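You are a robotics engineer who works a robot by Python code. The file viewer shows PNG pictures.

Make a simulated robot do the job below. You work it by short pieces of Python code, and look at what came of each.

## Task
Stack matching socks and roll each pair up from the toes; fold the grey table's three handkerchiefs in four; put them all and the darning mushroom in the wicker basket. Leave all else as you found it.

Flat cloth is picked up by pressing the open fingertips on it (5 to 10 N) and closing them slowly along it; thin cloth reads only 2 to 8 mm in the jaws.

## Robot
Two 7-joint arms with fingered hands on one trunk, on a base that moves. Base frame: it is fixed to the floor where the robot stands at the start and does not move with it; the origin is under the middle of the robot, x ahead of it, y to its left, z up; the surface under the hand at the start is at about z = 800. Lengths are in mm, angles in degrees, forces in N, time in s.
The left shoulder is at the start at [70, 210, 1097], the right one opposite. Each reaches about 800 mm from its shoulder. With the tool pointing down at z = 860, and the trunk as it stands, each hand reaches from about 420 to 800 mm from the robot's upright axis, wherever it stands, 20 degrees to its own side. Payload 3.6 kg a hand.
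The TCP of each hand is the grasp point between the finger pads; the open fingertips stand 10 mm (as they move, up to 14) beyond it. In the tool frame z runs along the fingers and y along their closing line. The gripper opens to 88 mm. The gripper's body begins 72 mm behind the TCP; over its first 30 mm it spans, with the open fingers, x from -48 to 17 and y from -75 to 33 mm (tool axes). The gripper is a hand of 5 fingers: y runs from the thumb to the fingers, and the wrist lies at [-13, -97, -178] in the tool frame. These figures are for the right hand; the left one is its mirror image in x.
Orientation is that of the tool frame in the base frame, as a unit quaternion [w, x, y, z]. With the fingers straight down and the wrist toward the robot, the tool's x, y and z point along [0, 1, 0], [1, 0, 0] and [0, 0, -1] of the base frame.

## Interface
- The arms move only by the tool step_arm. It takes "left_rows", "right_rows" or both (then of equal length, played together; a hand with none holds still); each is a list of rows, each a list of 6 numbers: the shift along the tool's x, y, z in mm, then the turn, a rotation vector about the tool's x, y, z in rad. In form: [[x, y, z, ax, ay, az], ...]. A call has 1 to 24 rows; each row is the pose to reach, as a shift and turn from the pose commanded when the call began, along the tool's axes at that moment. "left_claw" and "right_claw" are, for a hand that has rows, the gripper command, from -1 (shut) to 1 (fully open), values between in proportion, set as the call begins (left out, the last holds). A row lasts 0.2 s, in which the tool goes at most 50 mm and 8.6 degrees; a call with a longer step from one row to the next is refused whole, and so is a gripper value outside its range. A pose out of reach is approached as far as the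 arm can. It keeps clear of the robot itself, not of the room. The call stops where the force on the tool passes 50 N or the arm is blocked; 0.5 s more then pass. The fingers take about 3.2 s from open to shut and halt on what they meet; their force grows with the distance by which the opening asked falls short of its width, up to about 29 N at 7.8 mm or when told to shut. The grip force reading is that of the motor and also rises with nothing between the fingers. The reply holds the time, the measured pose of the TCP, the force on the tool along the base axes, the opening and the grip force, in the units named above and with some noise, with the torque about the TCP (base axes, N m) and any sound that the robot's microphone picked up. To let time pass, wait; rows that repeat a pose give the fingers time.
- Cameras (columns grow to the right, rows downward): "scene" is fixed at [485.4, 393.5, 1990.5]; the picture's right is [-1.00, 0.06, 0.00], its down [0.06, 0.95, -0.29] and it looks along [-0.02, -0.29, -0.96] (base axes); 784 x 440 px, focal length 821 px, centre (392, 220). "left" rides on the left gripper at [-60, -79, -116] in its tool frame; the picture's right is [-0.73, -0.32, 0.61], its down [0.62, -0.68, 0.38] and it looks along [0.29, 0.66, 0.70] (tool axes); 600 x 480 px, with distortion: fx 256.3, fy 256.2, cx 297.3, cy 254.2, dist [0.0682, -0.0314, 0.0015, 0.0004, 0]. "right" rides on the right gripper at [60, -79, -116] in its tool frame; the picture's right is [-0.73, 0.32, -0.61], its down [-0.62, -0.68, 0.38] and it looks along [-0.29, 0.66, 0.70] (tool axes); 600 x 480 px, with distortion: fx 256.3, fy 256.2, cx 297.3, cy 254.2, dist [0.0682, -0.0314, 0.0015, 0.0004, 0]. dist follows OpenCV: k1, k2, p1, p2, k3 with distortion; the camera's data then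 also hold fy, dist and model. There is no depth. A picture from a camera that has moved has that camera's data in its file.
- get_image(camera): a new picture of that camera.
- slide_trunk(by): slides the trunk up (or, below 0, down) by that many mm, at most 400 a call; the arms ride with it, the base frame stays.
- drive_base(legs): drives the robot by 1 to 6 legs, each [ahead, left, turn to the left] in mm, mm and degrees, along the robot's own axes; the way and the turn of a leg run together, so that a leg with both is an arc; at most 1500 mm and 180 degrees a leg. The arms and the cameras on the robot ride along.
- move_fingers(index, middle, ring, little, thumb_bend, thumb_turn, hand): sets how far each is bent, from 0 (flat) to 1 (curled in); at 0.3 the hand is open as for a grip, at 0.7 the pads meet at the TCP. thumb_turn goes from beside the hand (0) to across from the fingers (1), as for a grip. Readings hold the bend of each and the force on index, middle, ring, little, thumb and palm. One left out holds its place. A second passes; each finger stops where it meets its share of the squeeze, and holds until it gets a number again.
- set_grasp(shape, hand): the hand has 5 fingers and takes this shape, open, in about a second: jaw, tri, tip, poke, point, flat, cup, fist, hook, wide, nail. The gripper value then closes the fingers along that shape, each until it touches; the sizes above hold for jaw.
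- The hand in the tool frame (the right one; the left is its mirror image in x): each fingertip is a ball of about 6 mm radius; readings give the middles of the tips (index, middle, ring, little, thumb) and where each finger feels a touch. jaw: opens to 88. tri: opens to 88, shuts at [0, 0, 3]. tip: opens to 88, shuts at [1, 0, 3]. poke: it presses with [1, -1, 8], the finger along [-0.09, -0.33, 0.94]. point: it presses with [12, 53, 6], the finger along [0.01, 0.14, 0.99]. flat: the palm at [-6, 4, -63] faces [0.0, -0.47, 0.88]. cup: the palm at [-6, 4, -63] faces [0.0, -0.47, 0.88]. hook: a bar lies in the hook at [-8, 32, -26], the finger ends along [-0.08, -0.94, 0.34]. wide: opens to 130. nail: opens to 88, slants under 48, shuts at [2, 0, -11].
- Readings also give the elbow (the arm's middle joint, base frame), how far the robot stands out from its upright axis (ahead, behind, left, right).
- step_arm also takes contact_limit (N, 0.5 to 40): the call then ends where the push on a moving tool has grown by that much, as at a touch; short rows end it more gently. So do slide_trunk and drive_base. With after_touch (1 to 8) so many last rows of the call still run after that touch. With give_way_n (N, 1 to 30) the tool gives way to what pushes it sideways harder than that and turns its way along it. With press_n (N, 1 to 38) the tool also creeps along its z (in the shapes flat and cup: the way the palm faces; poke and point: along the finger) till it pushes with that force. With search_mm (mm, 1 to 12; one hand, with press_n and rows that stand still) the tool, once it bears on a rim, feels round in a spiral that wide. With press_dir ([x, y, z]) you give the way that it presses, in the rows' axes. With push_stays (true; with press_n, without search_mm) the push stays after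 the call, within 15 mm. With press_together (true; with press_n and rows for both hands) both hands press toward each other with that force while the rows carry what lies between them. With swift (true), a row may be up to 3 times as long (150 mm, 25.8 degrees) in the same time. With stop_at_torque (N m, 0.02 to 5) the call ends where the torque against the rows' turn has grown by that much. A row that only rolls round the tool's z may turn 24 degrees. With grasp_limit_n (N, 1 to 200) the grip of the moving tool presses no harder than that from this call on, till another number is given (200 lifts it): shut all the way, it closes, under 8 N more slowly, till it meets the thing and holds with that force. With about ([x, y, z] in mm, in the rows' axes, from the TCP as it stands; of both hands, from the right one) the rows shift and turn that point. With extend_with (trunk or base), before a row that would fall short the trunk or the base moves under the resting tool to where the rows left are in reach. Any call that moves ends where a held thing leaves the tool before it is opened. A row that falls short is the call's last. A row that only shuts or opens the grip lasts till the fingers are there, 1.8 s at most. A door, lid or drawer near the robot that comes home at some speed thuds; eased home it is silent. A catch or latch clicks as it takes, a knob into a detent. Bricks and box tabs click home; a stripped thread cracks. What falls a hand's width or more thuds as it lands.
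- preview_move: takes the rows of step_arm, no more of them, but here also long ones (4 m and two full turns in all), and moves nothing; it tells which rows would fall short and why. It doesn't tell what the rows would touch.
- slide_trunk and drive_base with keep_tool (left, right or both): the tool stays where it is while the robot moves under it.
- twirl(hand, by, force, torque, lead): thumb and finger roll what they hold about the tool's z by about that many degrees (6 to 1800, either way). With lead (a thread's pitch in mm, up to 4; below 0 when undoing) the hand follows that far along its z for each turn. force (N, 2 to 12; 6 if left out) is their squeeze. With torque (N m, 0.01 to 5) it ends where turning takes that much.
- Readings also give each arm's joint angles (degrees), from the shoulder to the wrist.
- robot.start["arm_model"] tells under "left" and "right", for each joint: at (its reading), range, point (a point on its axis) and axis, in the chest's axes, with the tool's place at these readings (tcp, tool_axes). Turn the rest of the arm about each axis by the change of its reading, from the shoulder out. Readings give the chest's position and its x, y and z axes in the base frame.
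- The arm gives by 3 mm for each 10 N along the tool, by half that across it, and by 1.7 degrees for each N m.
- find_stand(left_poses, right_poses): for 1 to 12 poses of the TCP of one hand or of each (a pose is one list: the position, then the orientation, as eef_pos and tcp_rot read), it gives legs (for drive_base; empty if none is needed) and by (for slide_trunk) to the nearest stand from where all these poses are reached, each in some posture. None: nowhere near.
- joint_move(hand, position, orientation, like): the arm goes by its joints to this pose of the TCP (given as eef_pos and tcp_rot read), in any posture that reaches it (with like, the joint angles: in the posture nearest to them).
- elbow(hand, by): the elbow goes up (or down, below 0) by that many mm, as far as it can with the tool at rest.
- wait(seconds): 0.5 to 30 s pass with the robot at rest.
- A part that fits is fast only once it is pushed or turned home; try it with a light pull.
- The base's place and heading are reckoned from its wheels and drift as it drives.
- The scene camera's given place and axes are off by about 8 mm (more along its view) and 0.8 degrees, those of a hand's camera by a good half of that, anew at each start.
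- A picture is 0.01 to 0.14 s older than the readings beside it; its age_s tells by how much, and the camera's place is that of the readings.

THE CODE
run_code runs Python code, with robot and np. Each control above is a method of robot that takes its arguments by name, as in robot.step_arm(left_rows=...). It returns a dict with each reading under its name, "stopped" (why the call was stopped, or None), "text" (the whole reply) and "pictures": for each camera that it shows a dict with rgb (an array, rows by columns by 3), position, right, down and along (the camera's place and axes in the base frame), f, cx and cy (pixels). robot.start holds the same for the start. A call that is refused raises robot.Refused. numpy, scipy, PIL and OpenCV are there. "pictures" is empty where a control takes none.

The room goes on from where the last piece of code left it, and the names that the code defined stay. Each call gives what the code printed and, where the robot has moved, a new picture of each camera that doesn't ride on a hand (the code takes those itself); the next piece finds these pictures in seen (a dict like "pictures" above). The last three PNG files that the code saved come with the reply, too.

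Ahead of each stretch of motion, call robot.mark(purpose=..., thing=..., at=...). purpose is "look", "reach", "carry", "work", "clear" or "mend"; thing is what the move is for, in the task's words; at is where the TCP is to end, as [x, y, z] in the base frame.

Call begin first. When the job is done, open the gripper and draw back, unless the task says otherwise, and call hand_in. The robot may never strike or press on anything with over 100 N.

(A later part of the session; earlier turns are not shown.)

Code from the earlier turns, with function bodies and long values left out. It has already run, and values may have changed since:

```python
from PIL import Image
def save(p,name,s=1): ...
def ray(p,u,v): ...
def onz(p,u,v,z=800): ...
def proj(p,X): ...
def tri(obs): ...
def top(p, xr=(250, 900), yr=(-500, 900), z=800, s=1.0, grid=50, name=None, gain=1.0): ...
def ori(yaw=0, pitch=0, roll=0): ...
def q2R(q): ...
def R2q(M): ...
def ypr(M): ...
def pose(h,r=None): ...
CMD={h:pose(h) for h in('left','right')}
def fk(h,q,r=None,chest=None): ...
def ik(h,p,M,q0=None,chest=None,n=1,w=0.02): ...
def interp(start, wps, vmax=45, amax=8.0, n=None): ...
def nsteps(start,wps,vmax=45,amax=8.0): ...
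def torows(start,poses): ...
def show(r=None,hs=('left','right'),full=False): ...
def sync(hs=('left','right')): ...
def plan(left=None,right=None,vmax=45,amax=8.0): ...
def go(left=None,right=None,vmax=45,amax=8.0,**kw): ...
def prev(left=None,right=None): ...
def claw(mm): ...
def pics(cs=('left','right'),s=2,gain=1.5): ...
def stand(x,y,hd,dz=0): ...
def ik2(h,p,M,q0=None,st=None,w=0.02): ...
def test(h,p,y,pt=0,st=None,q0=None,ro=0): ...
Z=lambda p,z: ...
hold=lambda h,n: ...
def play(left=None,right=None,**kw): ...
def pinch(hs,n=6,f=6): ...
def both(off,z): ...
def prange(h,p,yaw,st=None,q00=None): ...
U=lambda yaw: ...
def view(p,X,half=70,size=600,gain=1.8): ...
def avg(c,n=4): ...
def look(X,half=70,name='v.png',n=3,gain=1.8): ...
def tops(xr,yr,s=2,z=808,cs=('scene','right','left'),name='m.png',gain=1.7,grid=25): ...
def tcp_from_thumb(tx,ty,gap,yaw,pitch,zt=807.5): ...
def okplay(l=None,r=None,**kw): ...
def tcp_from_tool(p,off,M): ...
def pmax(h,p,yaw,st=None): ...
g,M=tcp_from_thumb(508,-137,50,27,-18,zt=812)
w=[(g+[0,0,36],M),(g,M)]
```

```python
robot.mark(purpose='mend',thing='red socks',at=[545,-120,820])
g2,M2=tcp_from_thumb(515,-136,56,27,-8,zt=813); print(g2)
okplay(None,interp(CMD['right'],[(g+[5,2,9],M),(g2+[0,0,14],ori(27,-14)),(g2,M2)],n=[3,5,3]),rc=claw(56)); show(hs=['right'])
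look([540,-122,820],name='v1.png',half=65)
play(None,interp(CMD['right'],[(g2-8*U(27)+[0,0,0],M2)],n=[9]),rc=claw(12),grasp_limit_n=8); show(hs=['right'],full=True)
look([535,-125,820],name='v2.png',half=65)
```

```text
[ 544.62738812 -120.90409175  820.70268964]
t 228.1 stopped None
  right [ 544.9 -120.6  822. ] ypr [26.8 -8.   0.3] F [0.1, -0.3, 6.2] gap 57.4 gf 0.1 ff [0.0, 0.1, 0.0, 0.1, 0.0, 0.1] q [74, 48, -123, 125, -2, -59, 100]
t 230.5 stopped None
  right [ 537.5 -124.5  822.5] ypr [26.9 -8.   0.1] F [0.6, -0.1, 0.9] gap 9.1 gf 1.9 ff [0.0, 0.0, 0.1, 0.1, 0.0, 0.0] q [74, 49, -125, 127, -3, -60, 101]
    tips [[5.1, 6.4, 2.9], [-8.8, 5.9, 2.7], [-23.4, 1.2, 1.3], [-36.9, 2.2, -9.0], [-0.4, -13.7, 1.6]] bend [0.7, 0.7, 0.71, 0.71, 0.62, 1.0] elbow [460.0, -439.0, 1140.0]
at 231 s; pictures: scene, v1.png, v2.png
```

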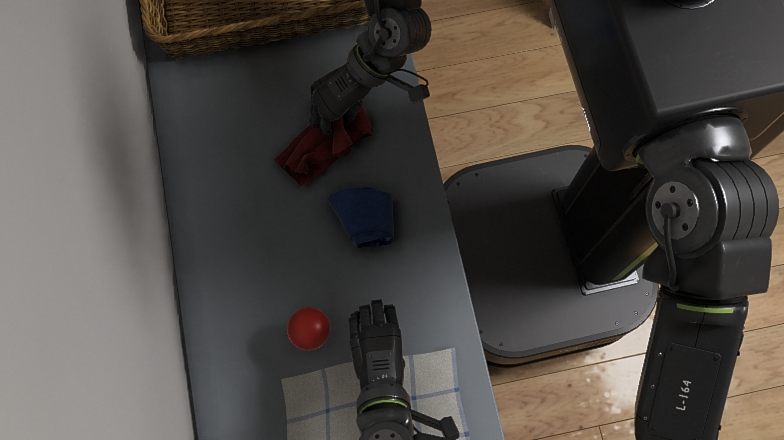

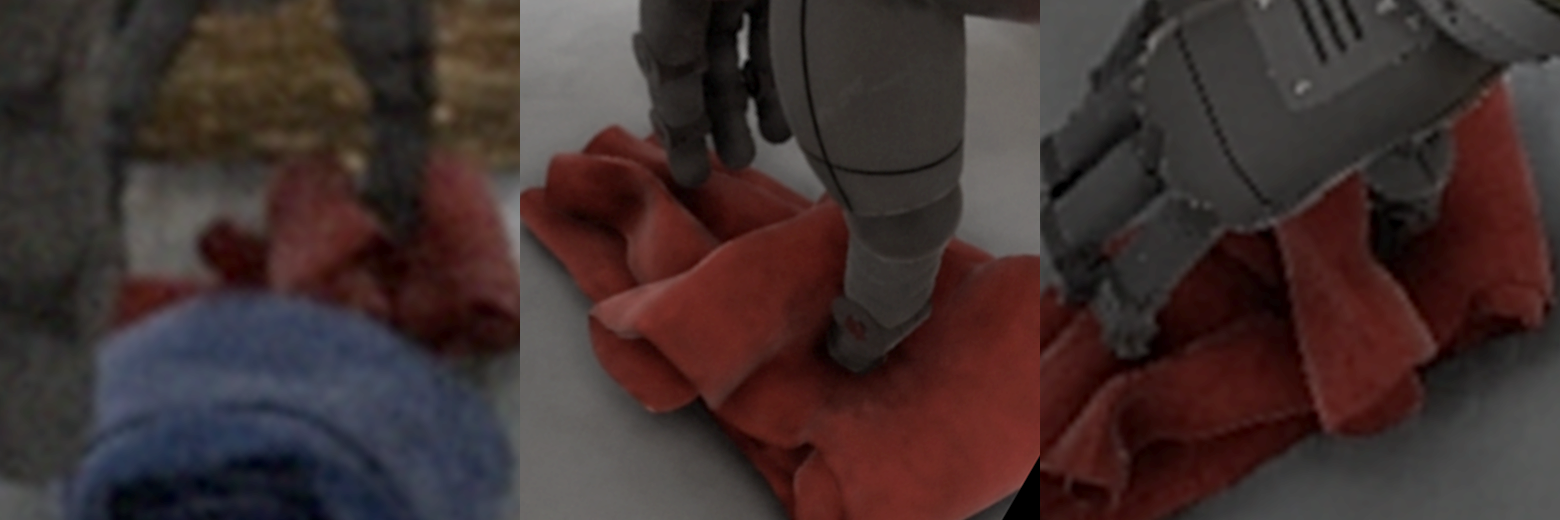

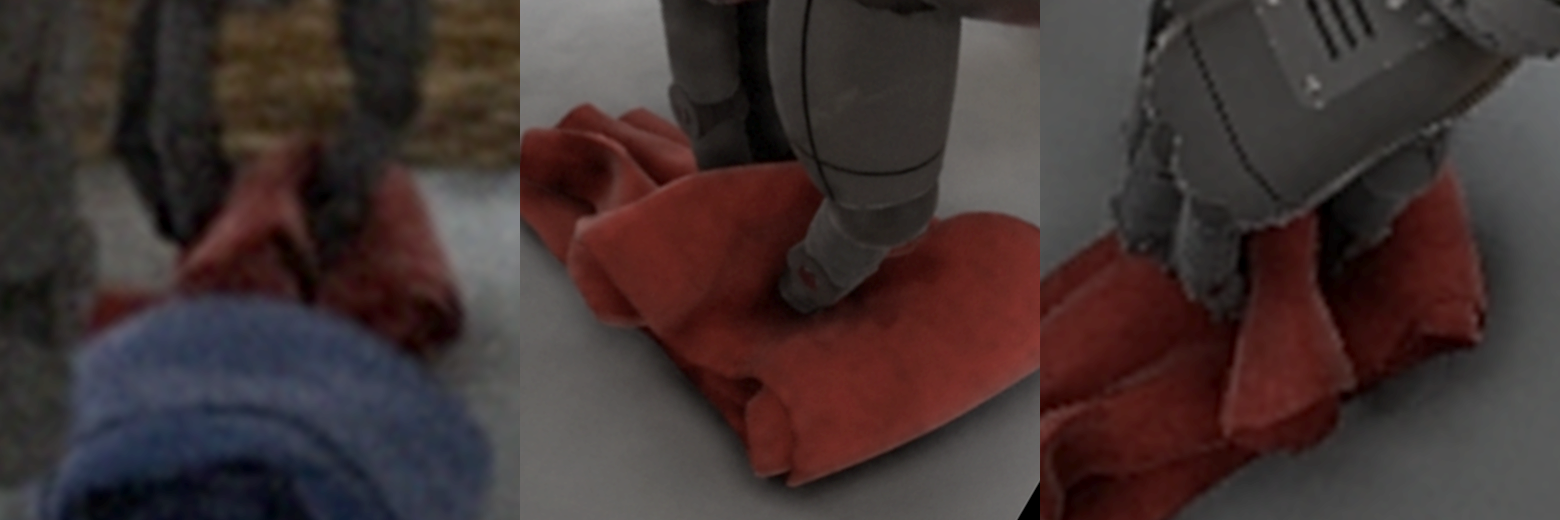

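```python
robot.mark(purpose='work',thing='red socks',at=[528,-129,838])
play(None,hold('right',3),rc=-1,grasp_limit_n=8); show(hs=['right'])
w=[(np.array([534,-126,840.]),ori(27,8)),(np.array([522,-132,852.]),ori(28,40)),(np.array([520,-133,852.]),ori(29,66)),(np.array([530,-128,845.]),ori(29,64))]
okplay(None,interp(CMD['right'],w,9,7)); show(hs=['right'])
look([520,-133,825],name='v2.png',half=65)
```

```text
t 232.2 stopped None
  right [ 537.5 -124.6  822.6] ypr [26.9 -8.   0.1] F [0.7, -0.2, 1.2] gap 2.3 gf 8.2 ff [0.1, 0.0, 0.0, 0.1, 0.1, 0.1] q [74, 49, -125, 127, -3, -60, 101]
t 235.4 stopped None
  right [ 530.  -128.3  844.1] ypr [28.  64.  -1.3] F [-0.9, -1.7, -0.2] gap 0.0 gf 7.7 ff [0.0, 0.0, 0.0, 0.0, 0.0, 0.0] q [88, 19, -127, 80, 112, -75, 32]
at 235 s; pictures: scene, v2.png
```

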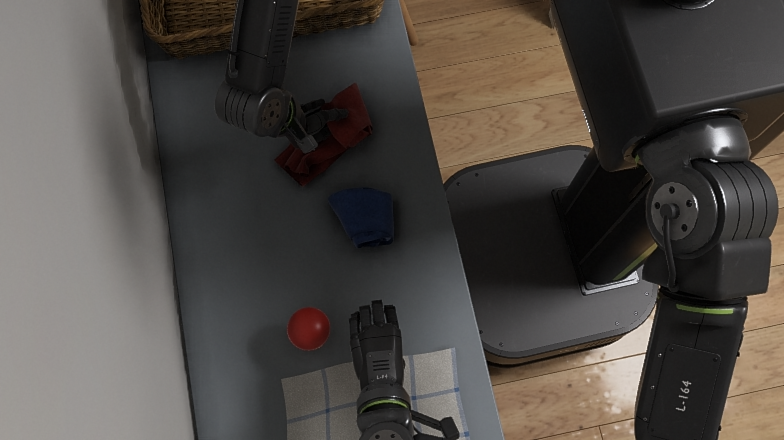

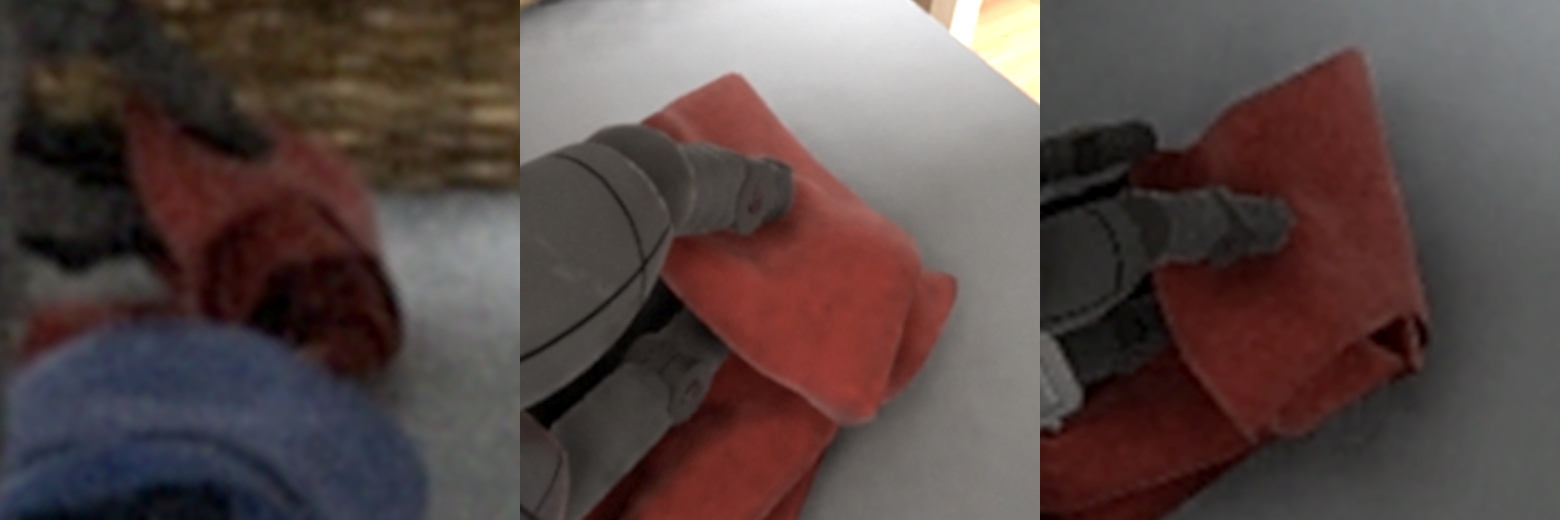

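```python
p1=np.array([531,-128,834.]); M=ori(28,54)
okplay(None,interp(CMD['right'],[(p1,M)],6,5))
robot.mark(purpose='clear',thing='red socks',at=(Z(p1,885)).tolist())
play(None,interp(CMD['right'],[(p1+[3,1,6],ori(28,49))],n=[4]),rc=claw(22))
okplay(None,interp(CMD['right'],[(p1-16*M[:,2]+[0,0,14],ori(28,40)),(Z(p1,885)+[-18,-14,0],ori(22,6))],12),rc=claw(44)); show(hs=['right'])
look([520,-130,820],name='v1.png',half=70)
tops((450,660),(-210,-20),s=2.7,grid=25,z=818)
```

```text
t 240.0 stopped None
  right [ 512.9 -142.3  885.4] ypr [22.   6.2 -0.2] F [0.7, -1.2, -0.3] gap 43.3 gf 0.0 ff [0.1, 0.0, 0.0, 0.0, 0.0, 0.1] q [89, 51, -124, 137, 29, -65, 92]
at 240 s; pictures: scene, v1.png, m.png
```

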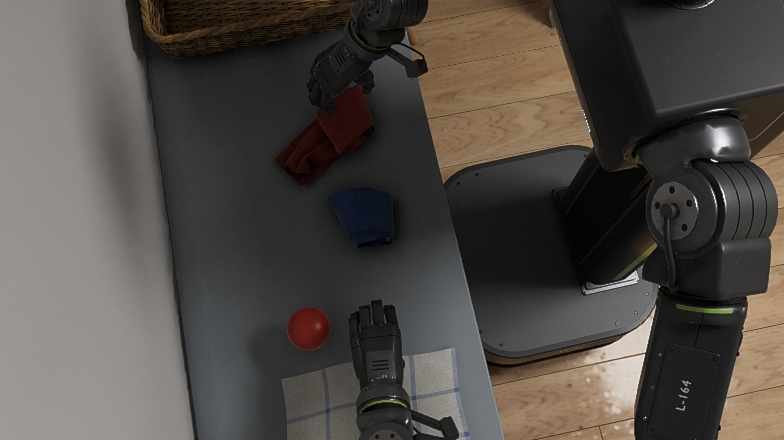

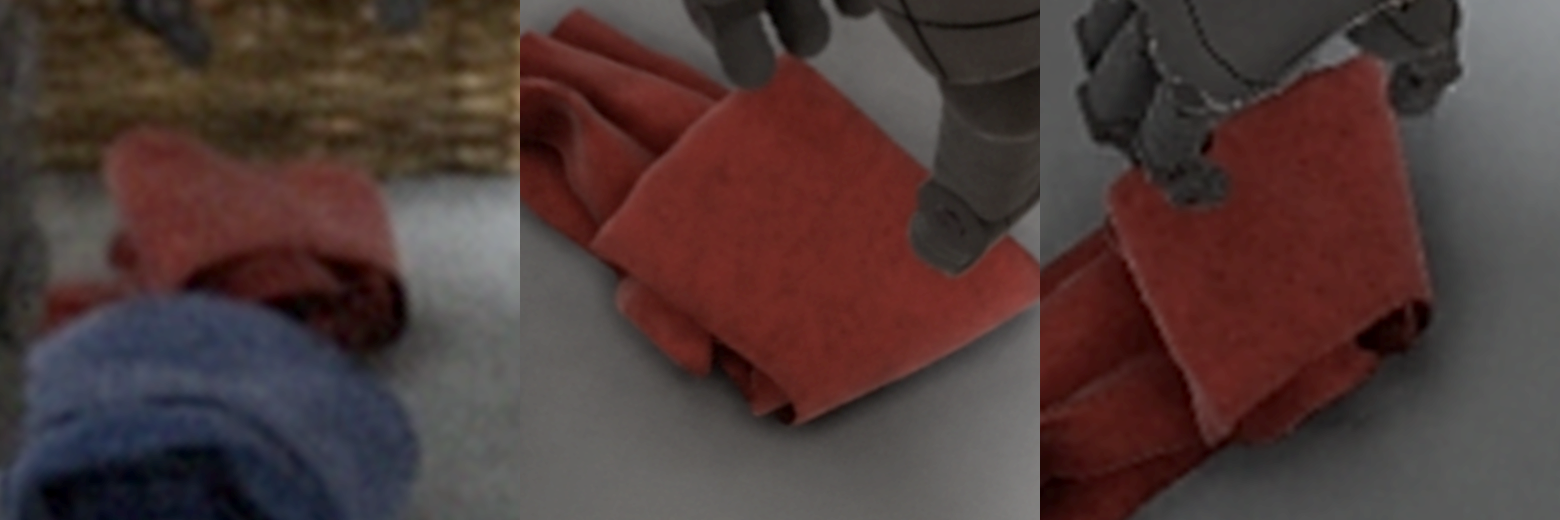

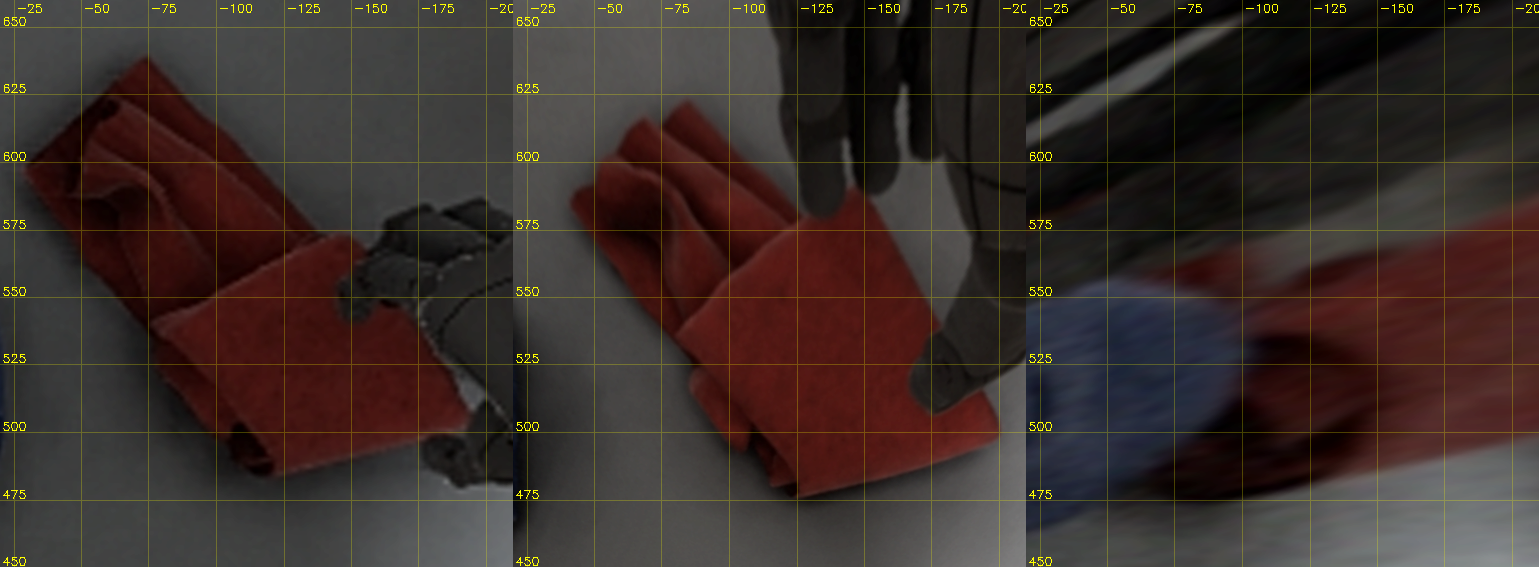

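```python
g,M=tcp_from_thumb(477,-150,46,22,-16,zt=808); print(g)
robot.mark(purpose='reach',thing='red socks',at=g.tolist())
w=[(g+[0,0,36],M),(g,M)]
okplay(None,interp(CMD['right'],w[:1],20)+interp(w[0],w[1:],10),rc=claw(46)); show(hs=['right'])
e=g+13*U(22)+[0,0,-1]
play(None,interp(CMD['right'],[(e,M)],n=[8])+[(e,M)],rc=-1,grasp_limit_n=8); show(hs=['right'],full=True)
look([520,-135,820],name='v1.png',half=60,gain=2.4)
robot.mark(purpose='work',thing='red socks',at=[525,-122,840])
w=[(np.array([505,-140,843.]),ori(25,4)),(np.array([488,-152,866.]),ori(30,28)),(np.array([484,-156,872.]),ori(34,50))]
okplay(None,interp(CMD['right'],w,12,7)); show(hs=['right'])
look([495,-148,840],name='v2.png',half=70,gain=2.4)
```

```text
[ 502.08002389 -139.8670126   818.87726841]
t 242.1 stopped None
  right [ 502.2 -139.8  818.9] ypr [ 22.1 -16.3   0. ] F [0.0, -1.4, 2.5] gap 46.4 gf 0.0 ff [0.0, 0.0, 0.1, 0.0, 1.9, 0.0] q [57, 54, -118, 131, -22, -70, 104]
t 244.6 stopped None
  right [ 514.9 -135.4  820.4] ypr [ 21.9 -15.9   0.2] F [0.8, -0.9, 3.9] gap 2.7 gf 8.2 ff [0.0, 0.0, 0.1, 0.0, 0.0, 0.1] q [58, 53, -117, 130, -20, -69, 103]
    tips [[4.9, 6.4, 3.6], [-8.8, 7.2, 4.0], [-23.3, 1.7, 1.4], [-35.5, 1.0, -9.8], [-0.6, -13.2, 2.9]] bend [0.68, 0.68, 0.71, 0.72, 0.67, 1.0] elbow [422.0, -460.0, 1097.0]
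t 248.3 stopped None
  right [ 484.1 -155.6  872.5] ypr [33.9 50.3  0. ] F [-0.2, -0.9, -0.3] gap 0.0 gf 7.7 ff [0.0, 0.0, 0.0, 0.1, 0.0, 0.0] q [90, 37, -119, 111, 90, -72, 48]
at 251 s; pictures: scene, v1.png, v2.png
```

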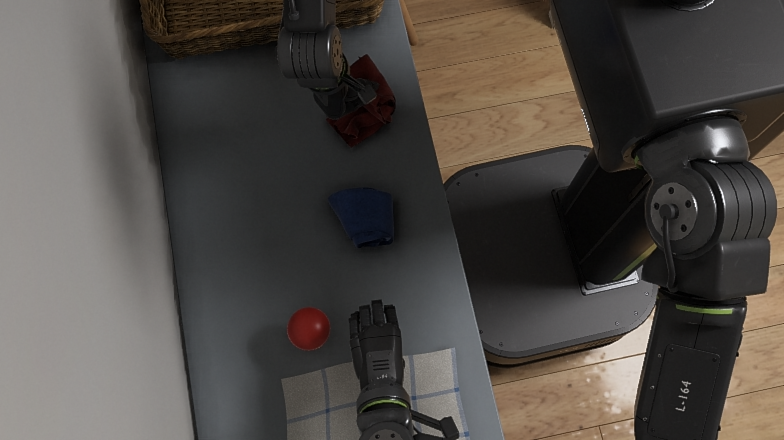

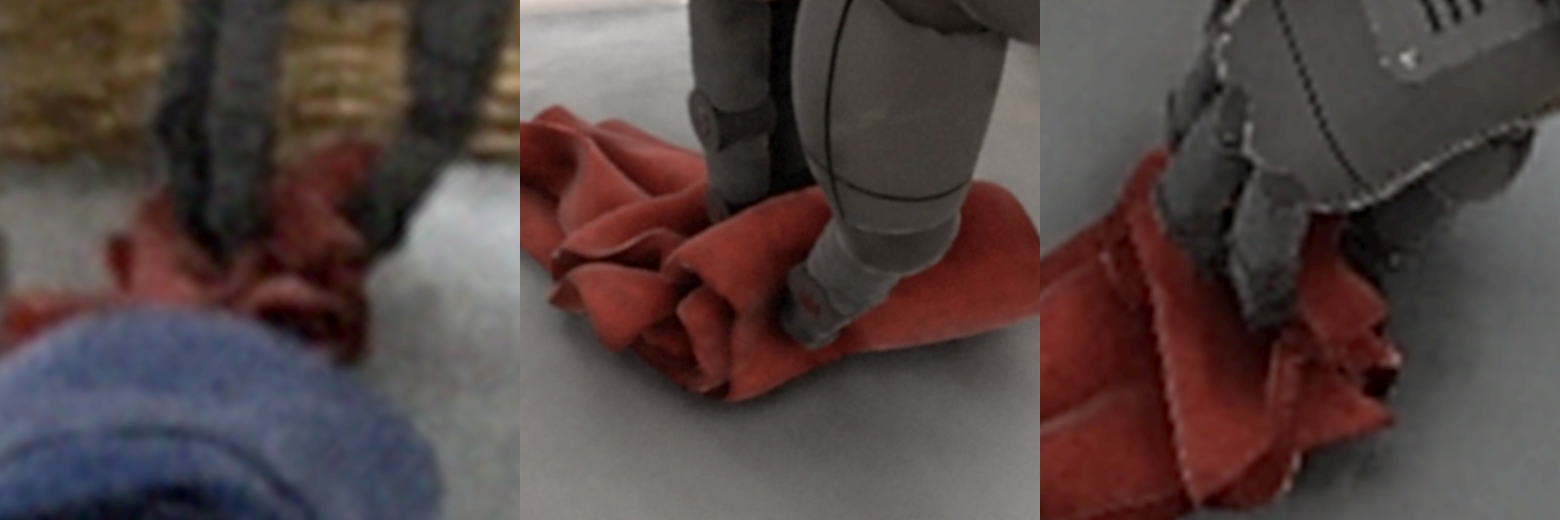

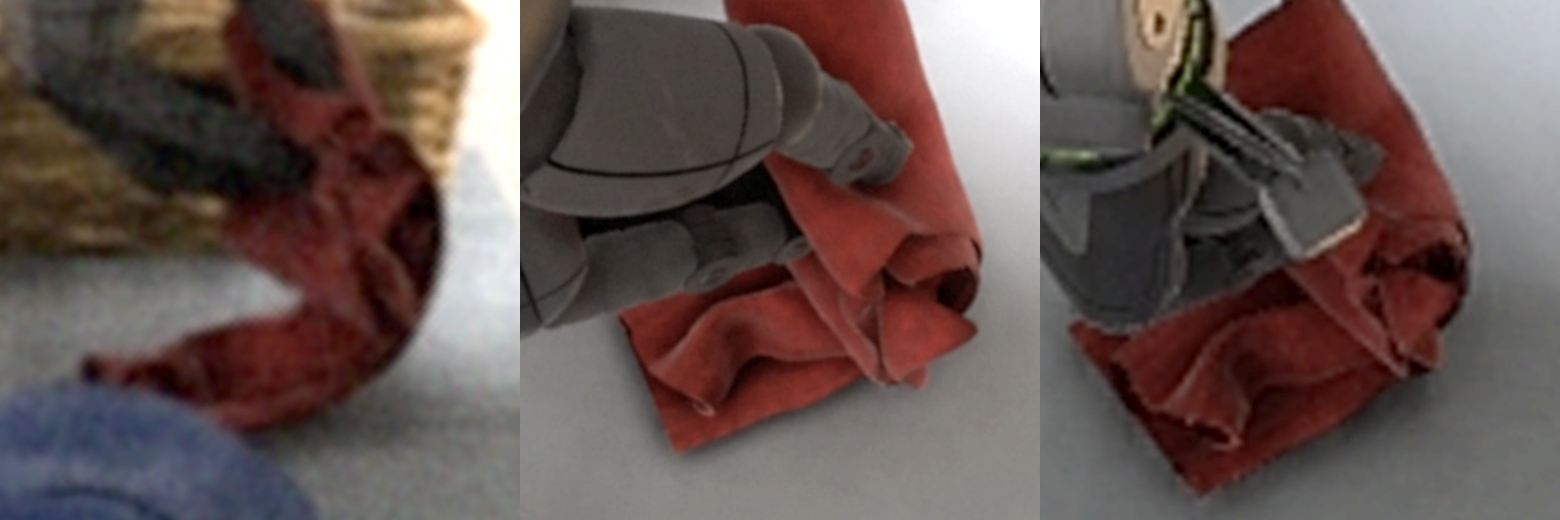

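```python
w=[(np.array([489,-152,866.]),ori(36,68)),(np.array([506,-139,855.]),ori(37,68)),(np.array([521,-127,843.]),ori(37,60))]
okplay(None,interp(CMD['right'],w,7,6)); show(hs=['right'])
look([505,-140,828],name='v2.png',half=70,gain=2.4)
```

```text
t 253.8 stopped None
  right [ 521.3 -126.8  842.5] ypr [37.2 59.8 -0.1] F [-0.6, -1.2, 0.4] gap 0.0 gf 8.3 ff [0.1, 0.0, 0.0, 0.0, 0.0, 0.0] q [90, 19, -129, 87, 108, -70, 32]
at 254 s; pictures: scene, v2.png
```

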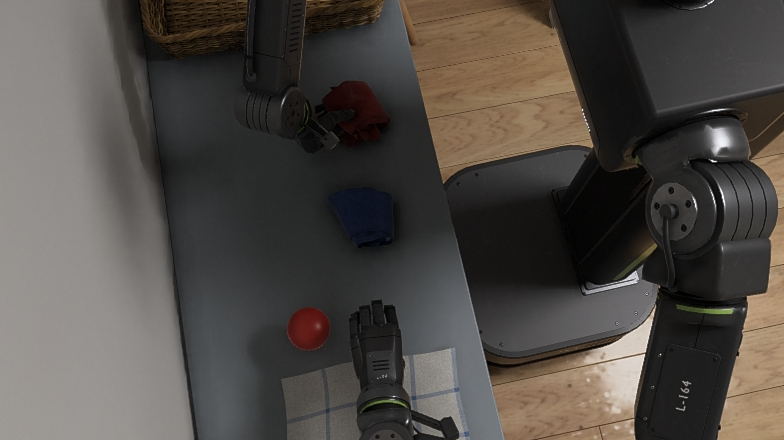

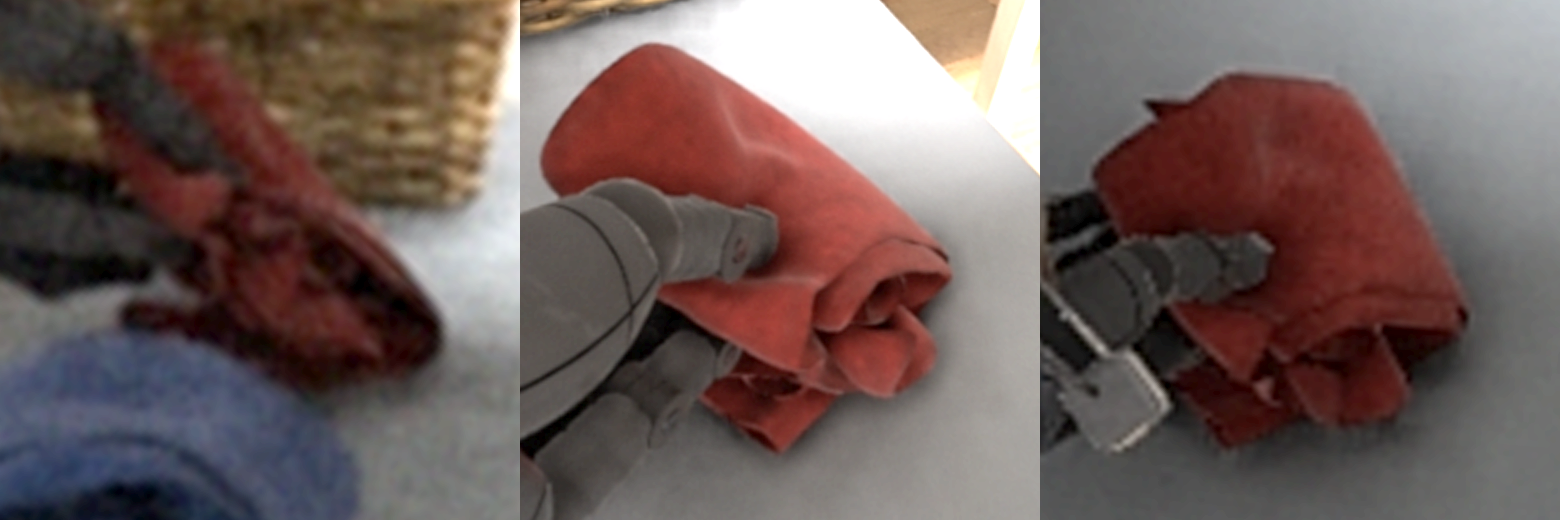

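```python
p1=np.array([519,-128,836.]); M=ori(37,53)
okplay(None,interp(CMD['right'],[(p1,M)],6,5))
robot.mark(purpose='clear',thing='red socks',at=(Z(p1,885)).tolist())
play(None,interp(CMD['right'],[(p1+[3,2,6],ori(37,48))],n=[4]),rc=claw(22))
okplay(None,interp(CMD['right'],[(p1-16*M[:,2]+[0,0,14],ori(36,40)),(Z(p1,888)+[-16,-16,0],ori(32,8))],12),rc=claw(48)); show(hs=['right'])
look([500,-140,820],name='v1.png',half=70,gain=2.4)
tops((420,600),(-230,-50),s=2.9,grid=25,z=820,gain=2.2)
```

```text
t 258.7 stopped None
  right [ 502.4 -144.6  888.1] ypr [32.2  7.7  0.2] F [0.5, -0.5, -0.1] gap 47.1 gf 0.0 ff [0.1, 0.0, 0.0, 0.1, 0.0, 0.0] q [90, 54, -124, 137, 32, -58, 80]
at 259 s; pictures: scene, v1.png, m.png
```

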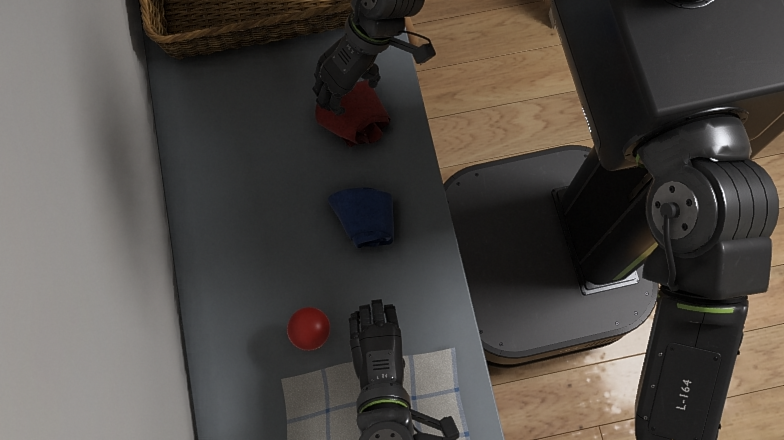

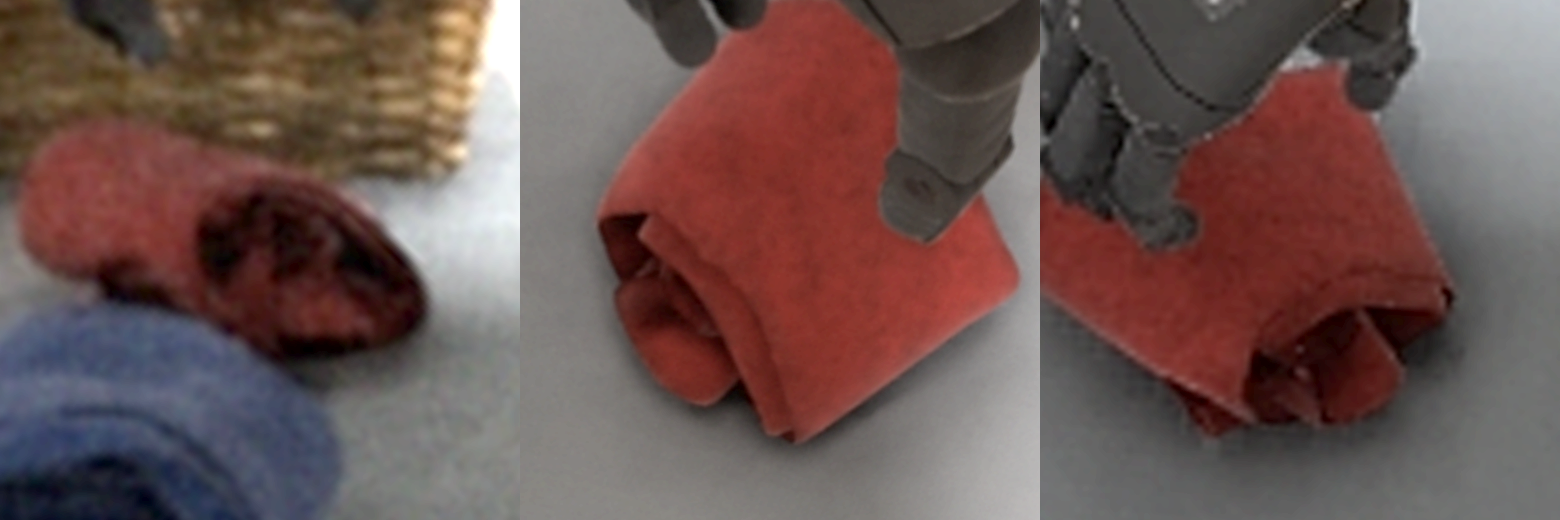

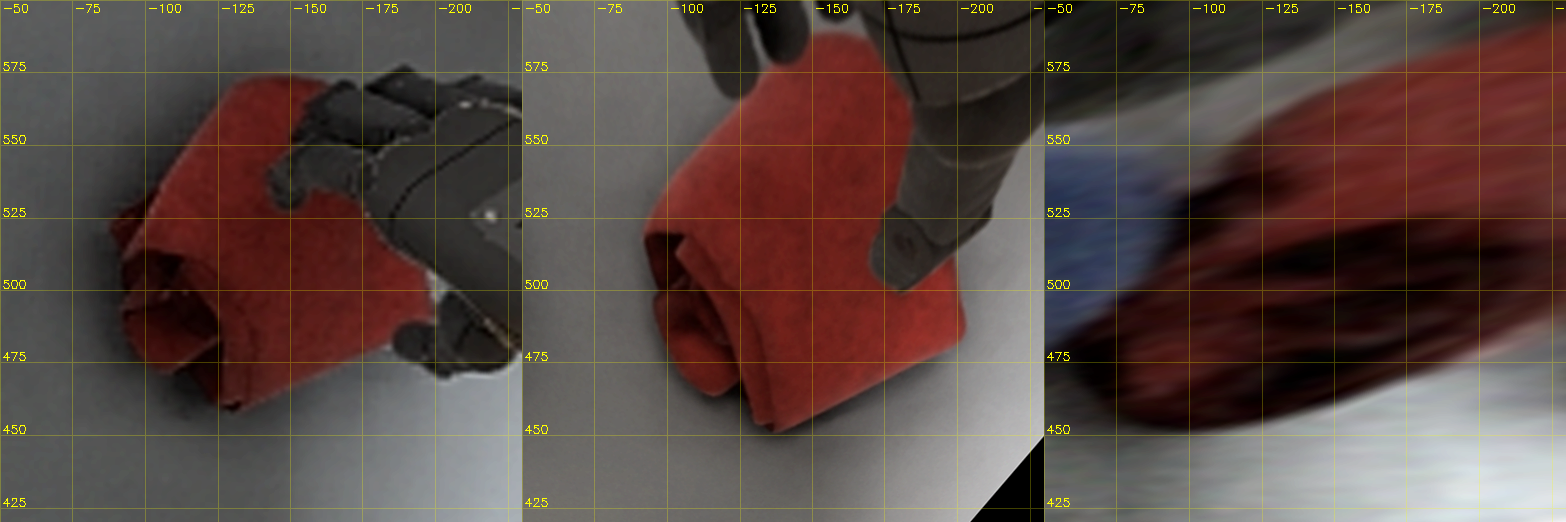

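```python
M=ori(45,3); g=np.array([536,-124,831.])
robot.mark(purpose='mend',thing='red socks',at=g.tolist())
w=[(g+[0,0,36],M),(g,M)]
okplay(None,interp(CMD['right'],w[:1],20)+interp(w[0],w[1:],10),rc=claw(46)); show(hs=['right'])
look([530,-128,825],name='v1.png',half=65,gain=2.2)
e=g-8*U(45)+[0,0,-1]
play(None,interp(CMD['right'],[(e,M)],n=[8])+[(e,M)],rc=-1,grasp_limit_n=10); show(hs=['right'],full=True)
okplay(None,interp(CMD['right'],[(e+[-8,-6,45],ori(43,0)),(np.array([520,-138,920.]),ori(40,0))],15)); show(hs=['right'])
look([520,-138,870],name='v2.png',half=85,gain=2.2)
```

```text
t 260.5 stopped None
  right [ 535.7 -124.1  831.6] ypr [44.6  3.3 -0.1] F [0.3, 0.2, 0.8] gap 46.4 gf 0.1 ff [0.0, 0.1, 0.1, 0.0, 0.1, 0.1] q [83, 50, -125, 124, 23, -43, 72]
t 264.4 stopped None
  right [ 531.2 -129.8  830.2] ypr [45.1  3.1  0.2] F [0.8, -0.1, 1.3] gap 0.0 gf 8.0 ff [0.0, 0.1, 0.1, 0.0, 0.0, 0.1] q [82, 51, -126, 124, 21, -42, 72]
    tips [[6.5, 3.0, 3.2], [-8.5, 2.1, 3.9], [-22.8, -1.3, 0.5], [-35.8, -0.4, -10.0], [-0.8, -13.2, 4.2]] bend [0.7, 0.71, 0.72, 0.72, 0.7, 1.0] elbow [461.0, -448.0, 1172.0]
t 266.9 stopped None
  right [ 519.2 -138.1  919.3] ypr [40.2 -0.4 -0.2] F [0.3, -0.6, -0.6] gap 0.0 gf 10.2 ff [0.0, 0.0, 0.0, 0.0, 0.1, 0.0] q [93, 60, -123, 140, 29, -52, 72]
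at 267 s; pictures: scene, v1.png, v2.png
```

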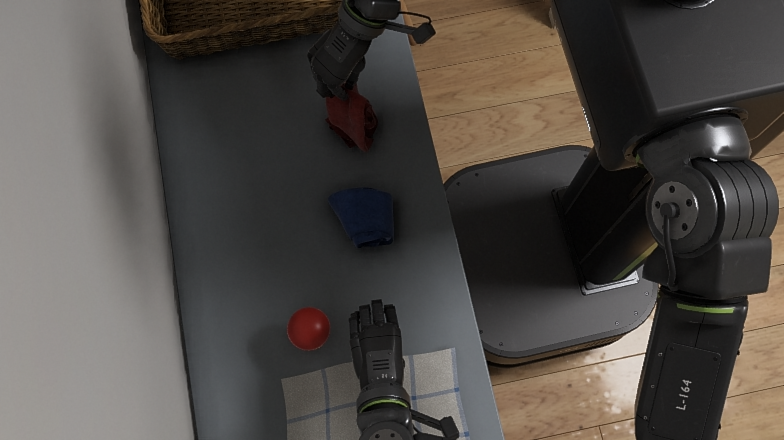

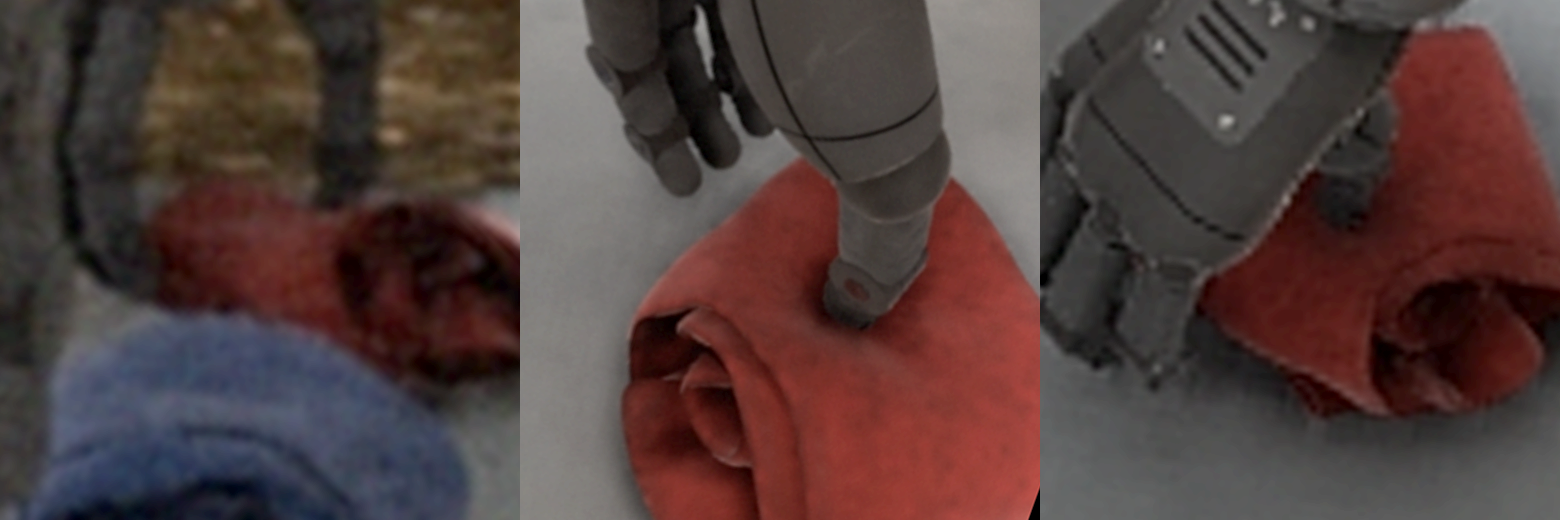

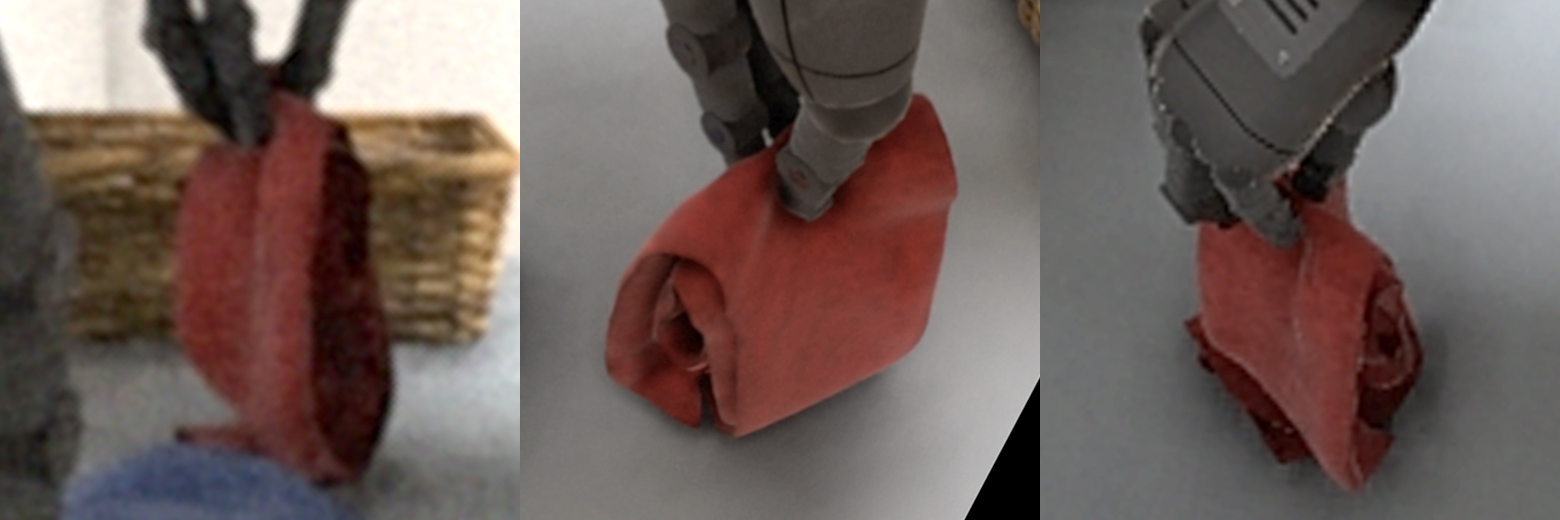

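```python
a=view(avg('left',10),[515,-138,865],70,760,2.8); b=view(avg('right',6),[505,-115,865],60,760,2.2)
Image.fromarray(np.hstack([a,b])).save('v1.png')
Image.fromarray(view(avg('scene',8),[505,-125,860],60,760,2.6)).save('v2.png')
```

```text
at 267 s; pictures: v1.png, v2.png
```

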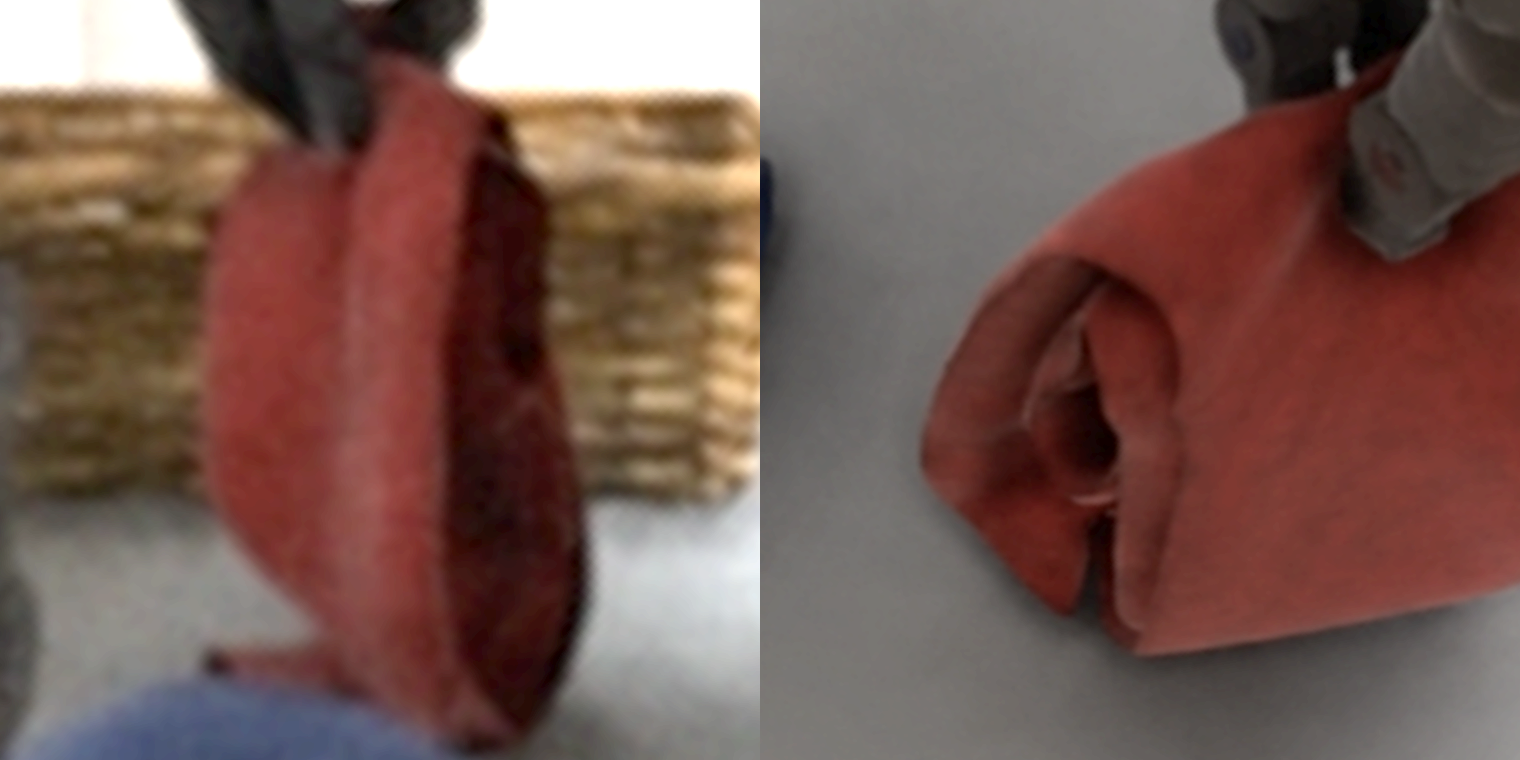

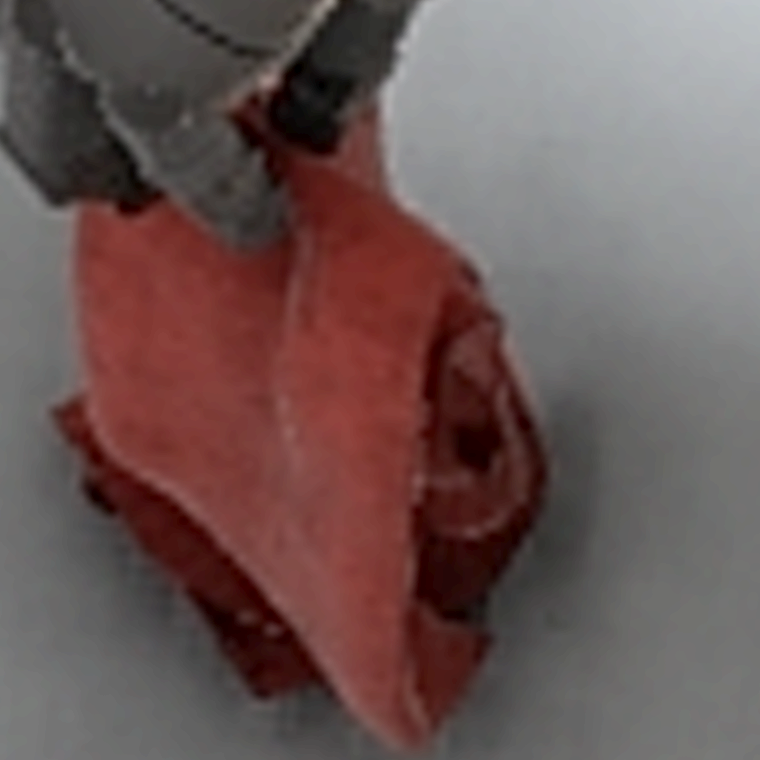

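```python
okplay(None,interp(CMD['right'],[(np.array([545,-130,960.]),ori(38,0)),(np.array([585,-112,1000.]),ori(36,0))],18)); show(hs=['right'])
a=view(avg('left',6),[580,-112,900],115,640,2.6); b=view(avg('right',4),[580,-112,900],115,640,2.2)
Image.fromarray(np.hstack([a,b])).save('v1.png')
```

```text
t 269.3 stopped None
  right [ 585.4 -112.1 1000.3] ypr [36.1 -0.  -0.3] F [0.3, -0.5, -0.7] gap 0.0 gf 10.0 ff [0.0, 0.0, 0.1, 0.0, 0.1, 0.1] q [108, 53, -118, 131, 54, -52, 65]
at 271 s; pictures: scene, v1.png
```

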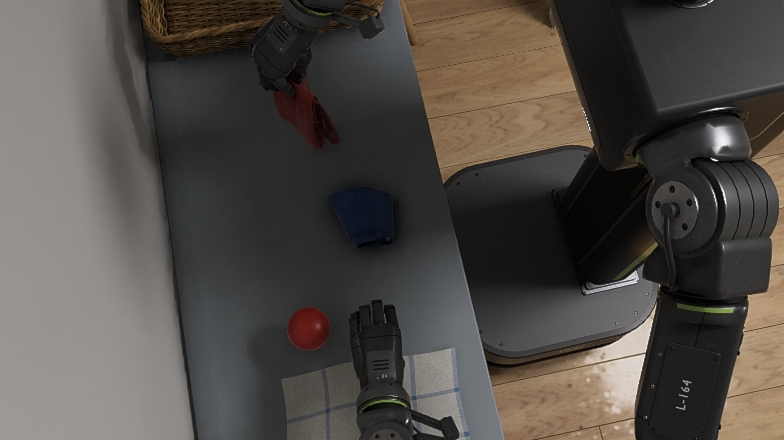

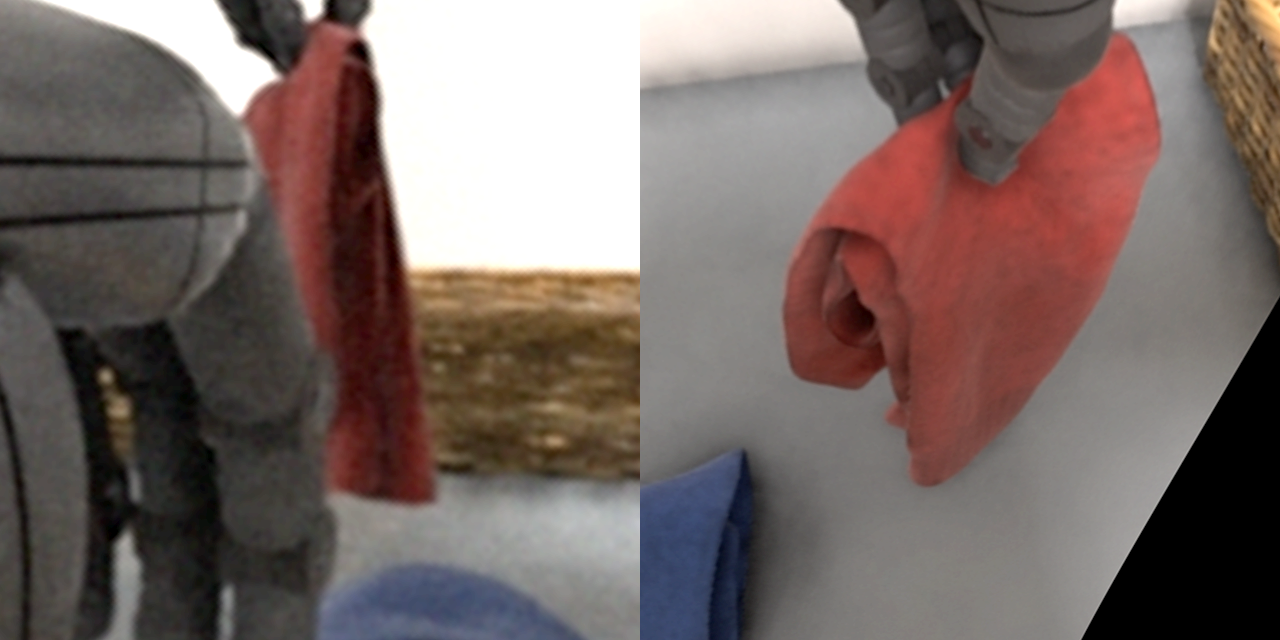

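```python
robot.mark(purpose='mend',thing='red socks',at=[525,-163,840])
w=[(np.array([660,-78,990.]),ori(35,0)),(np.array([660,-78,958.]),ori(35,-3))]
r=interp(CMD['right'],w,22)
r+=interp(r[-1],[(np.array([600,-116,900.]),ori(35,-6)),(np.array([535,-158,845.]),ori(35,-10))],16)
okplay(None,r); show(hs=['right'])
look([600,-115,820],name='v1.png',half=110,gain=2.0)
tops((450,750),(-230,20),s=2.1,grid=25,z=808,gain=2.0,cs=('scene','right'))
```

```text
t 274.9 stopped None
  right [ 533.8 -157.1  844.7] ypr [34.9 -9.6  0.4] F [0.4, -0.7, -0.2] gap 0.0 gf 10.0 ff [0.0, 0.1, 0.1, 0.1, 0.0, 0.0] q [71, 63, -119, 131, -4, -47, 88]
at 275 s; pictures: scene, v1.png, m.png
```

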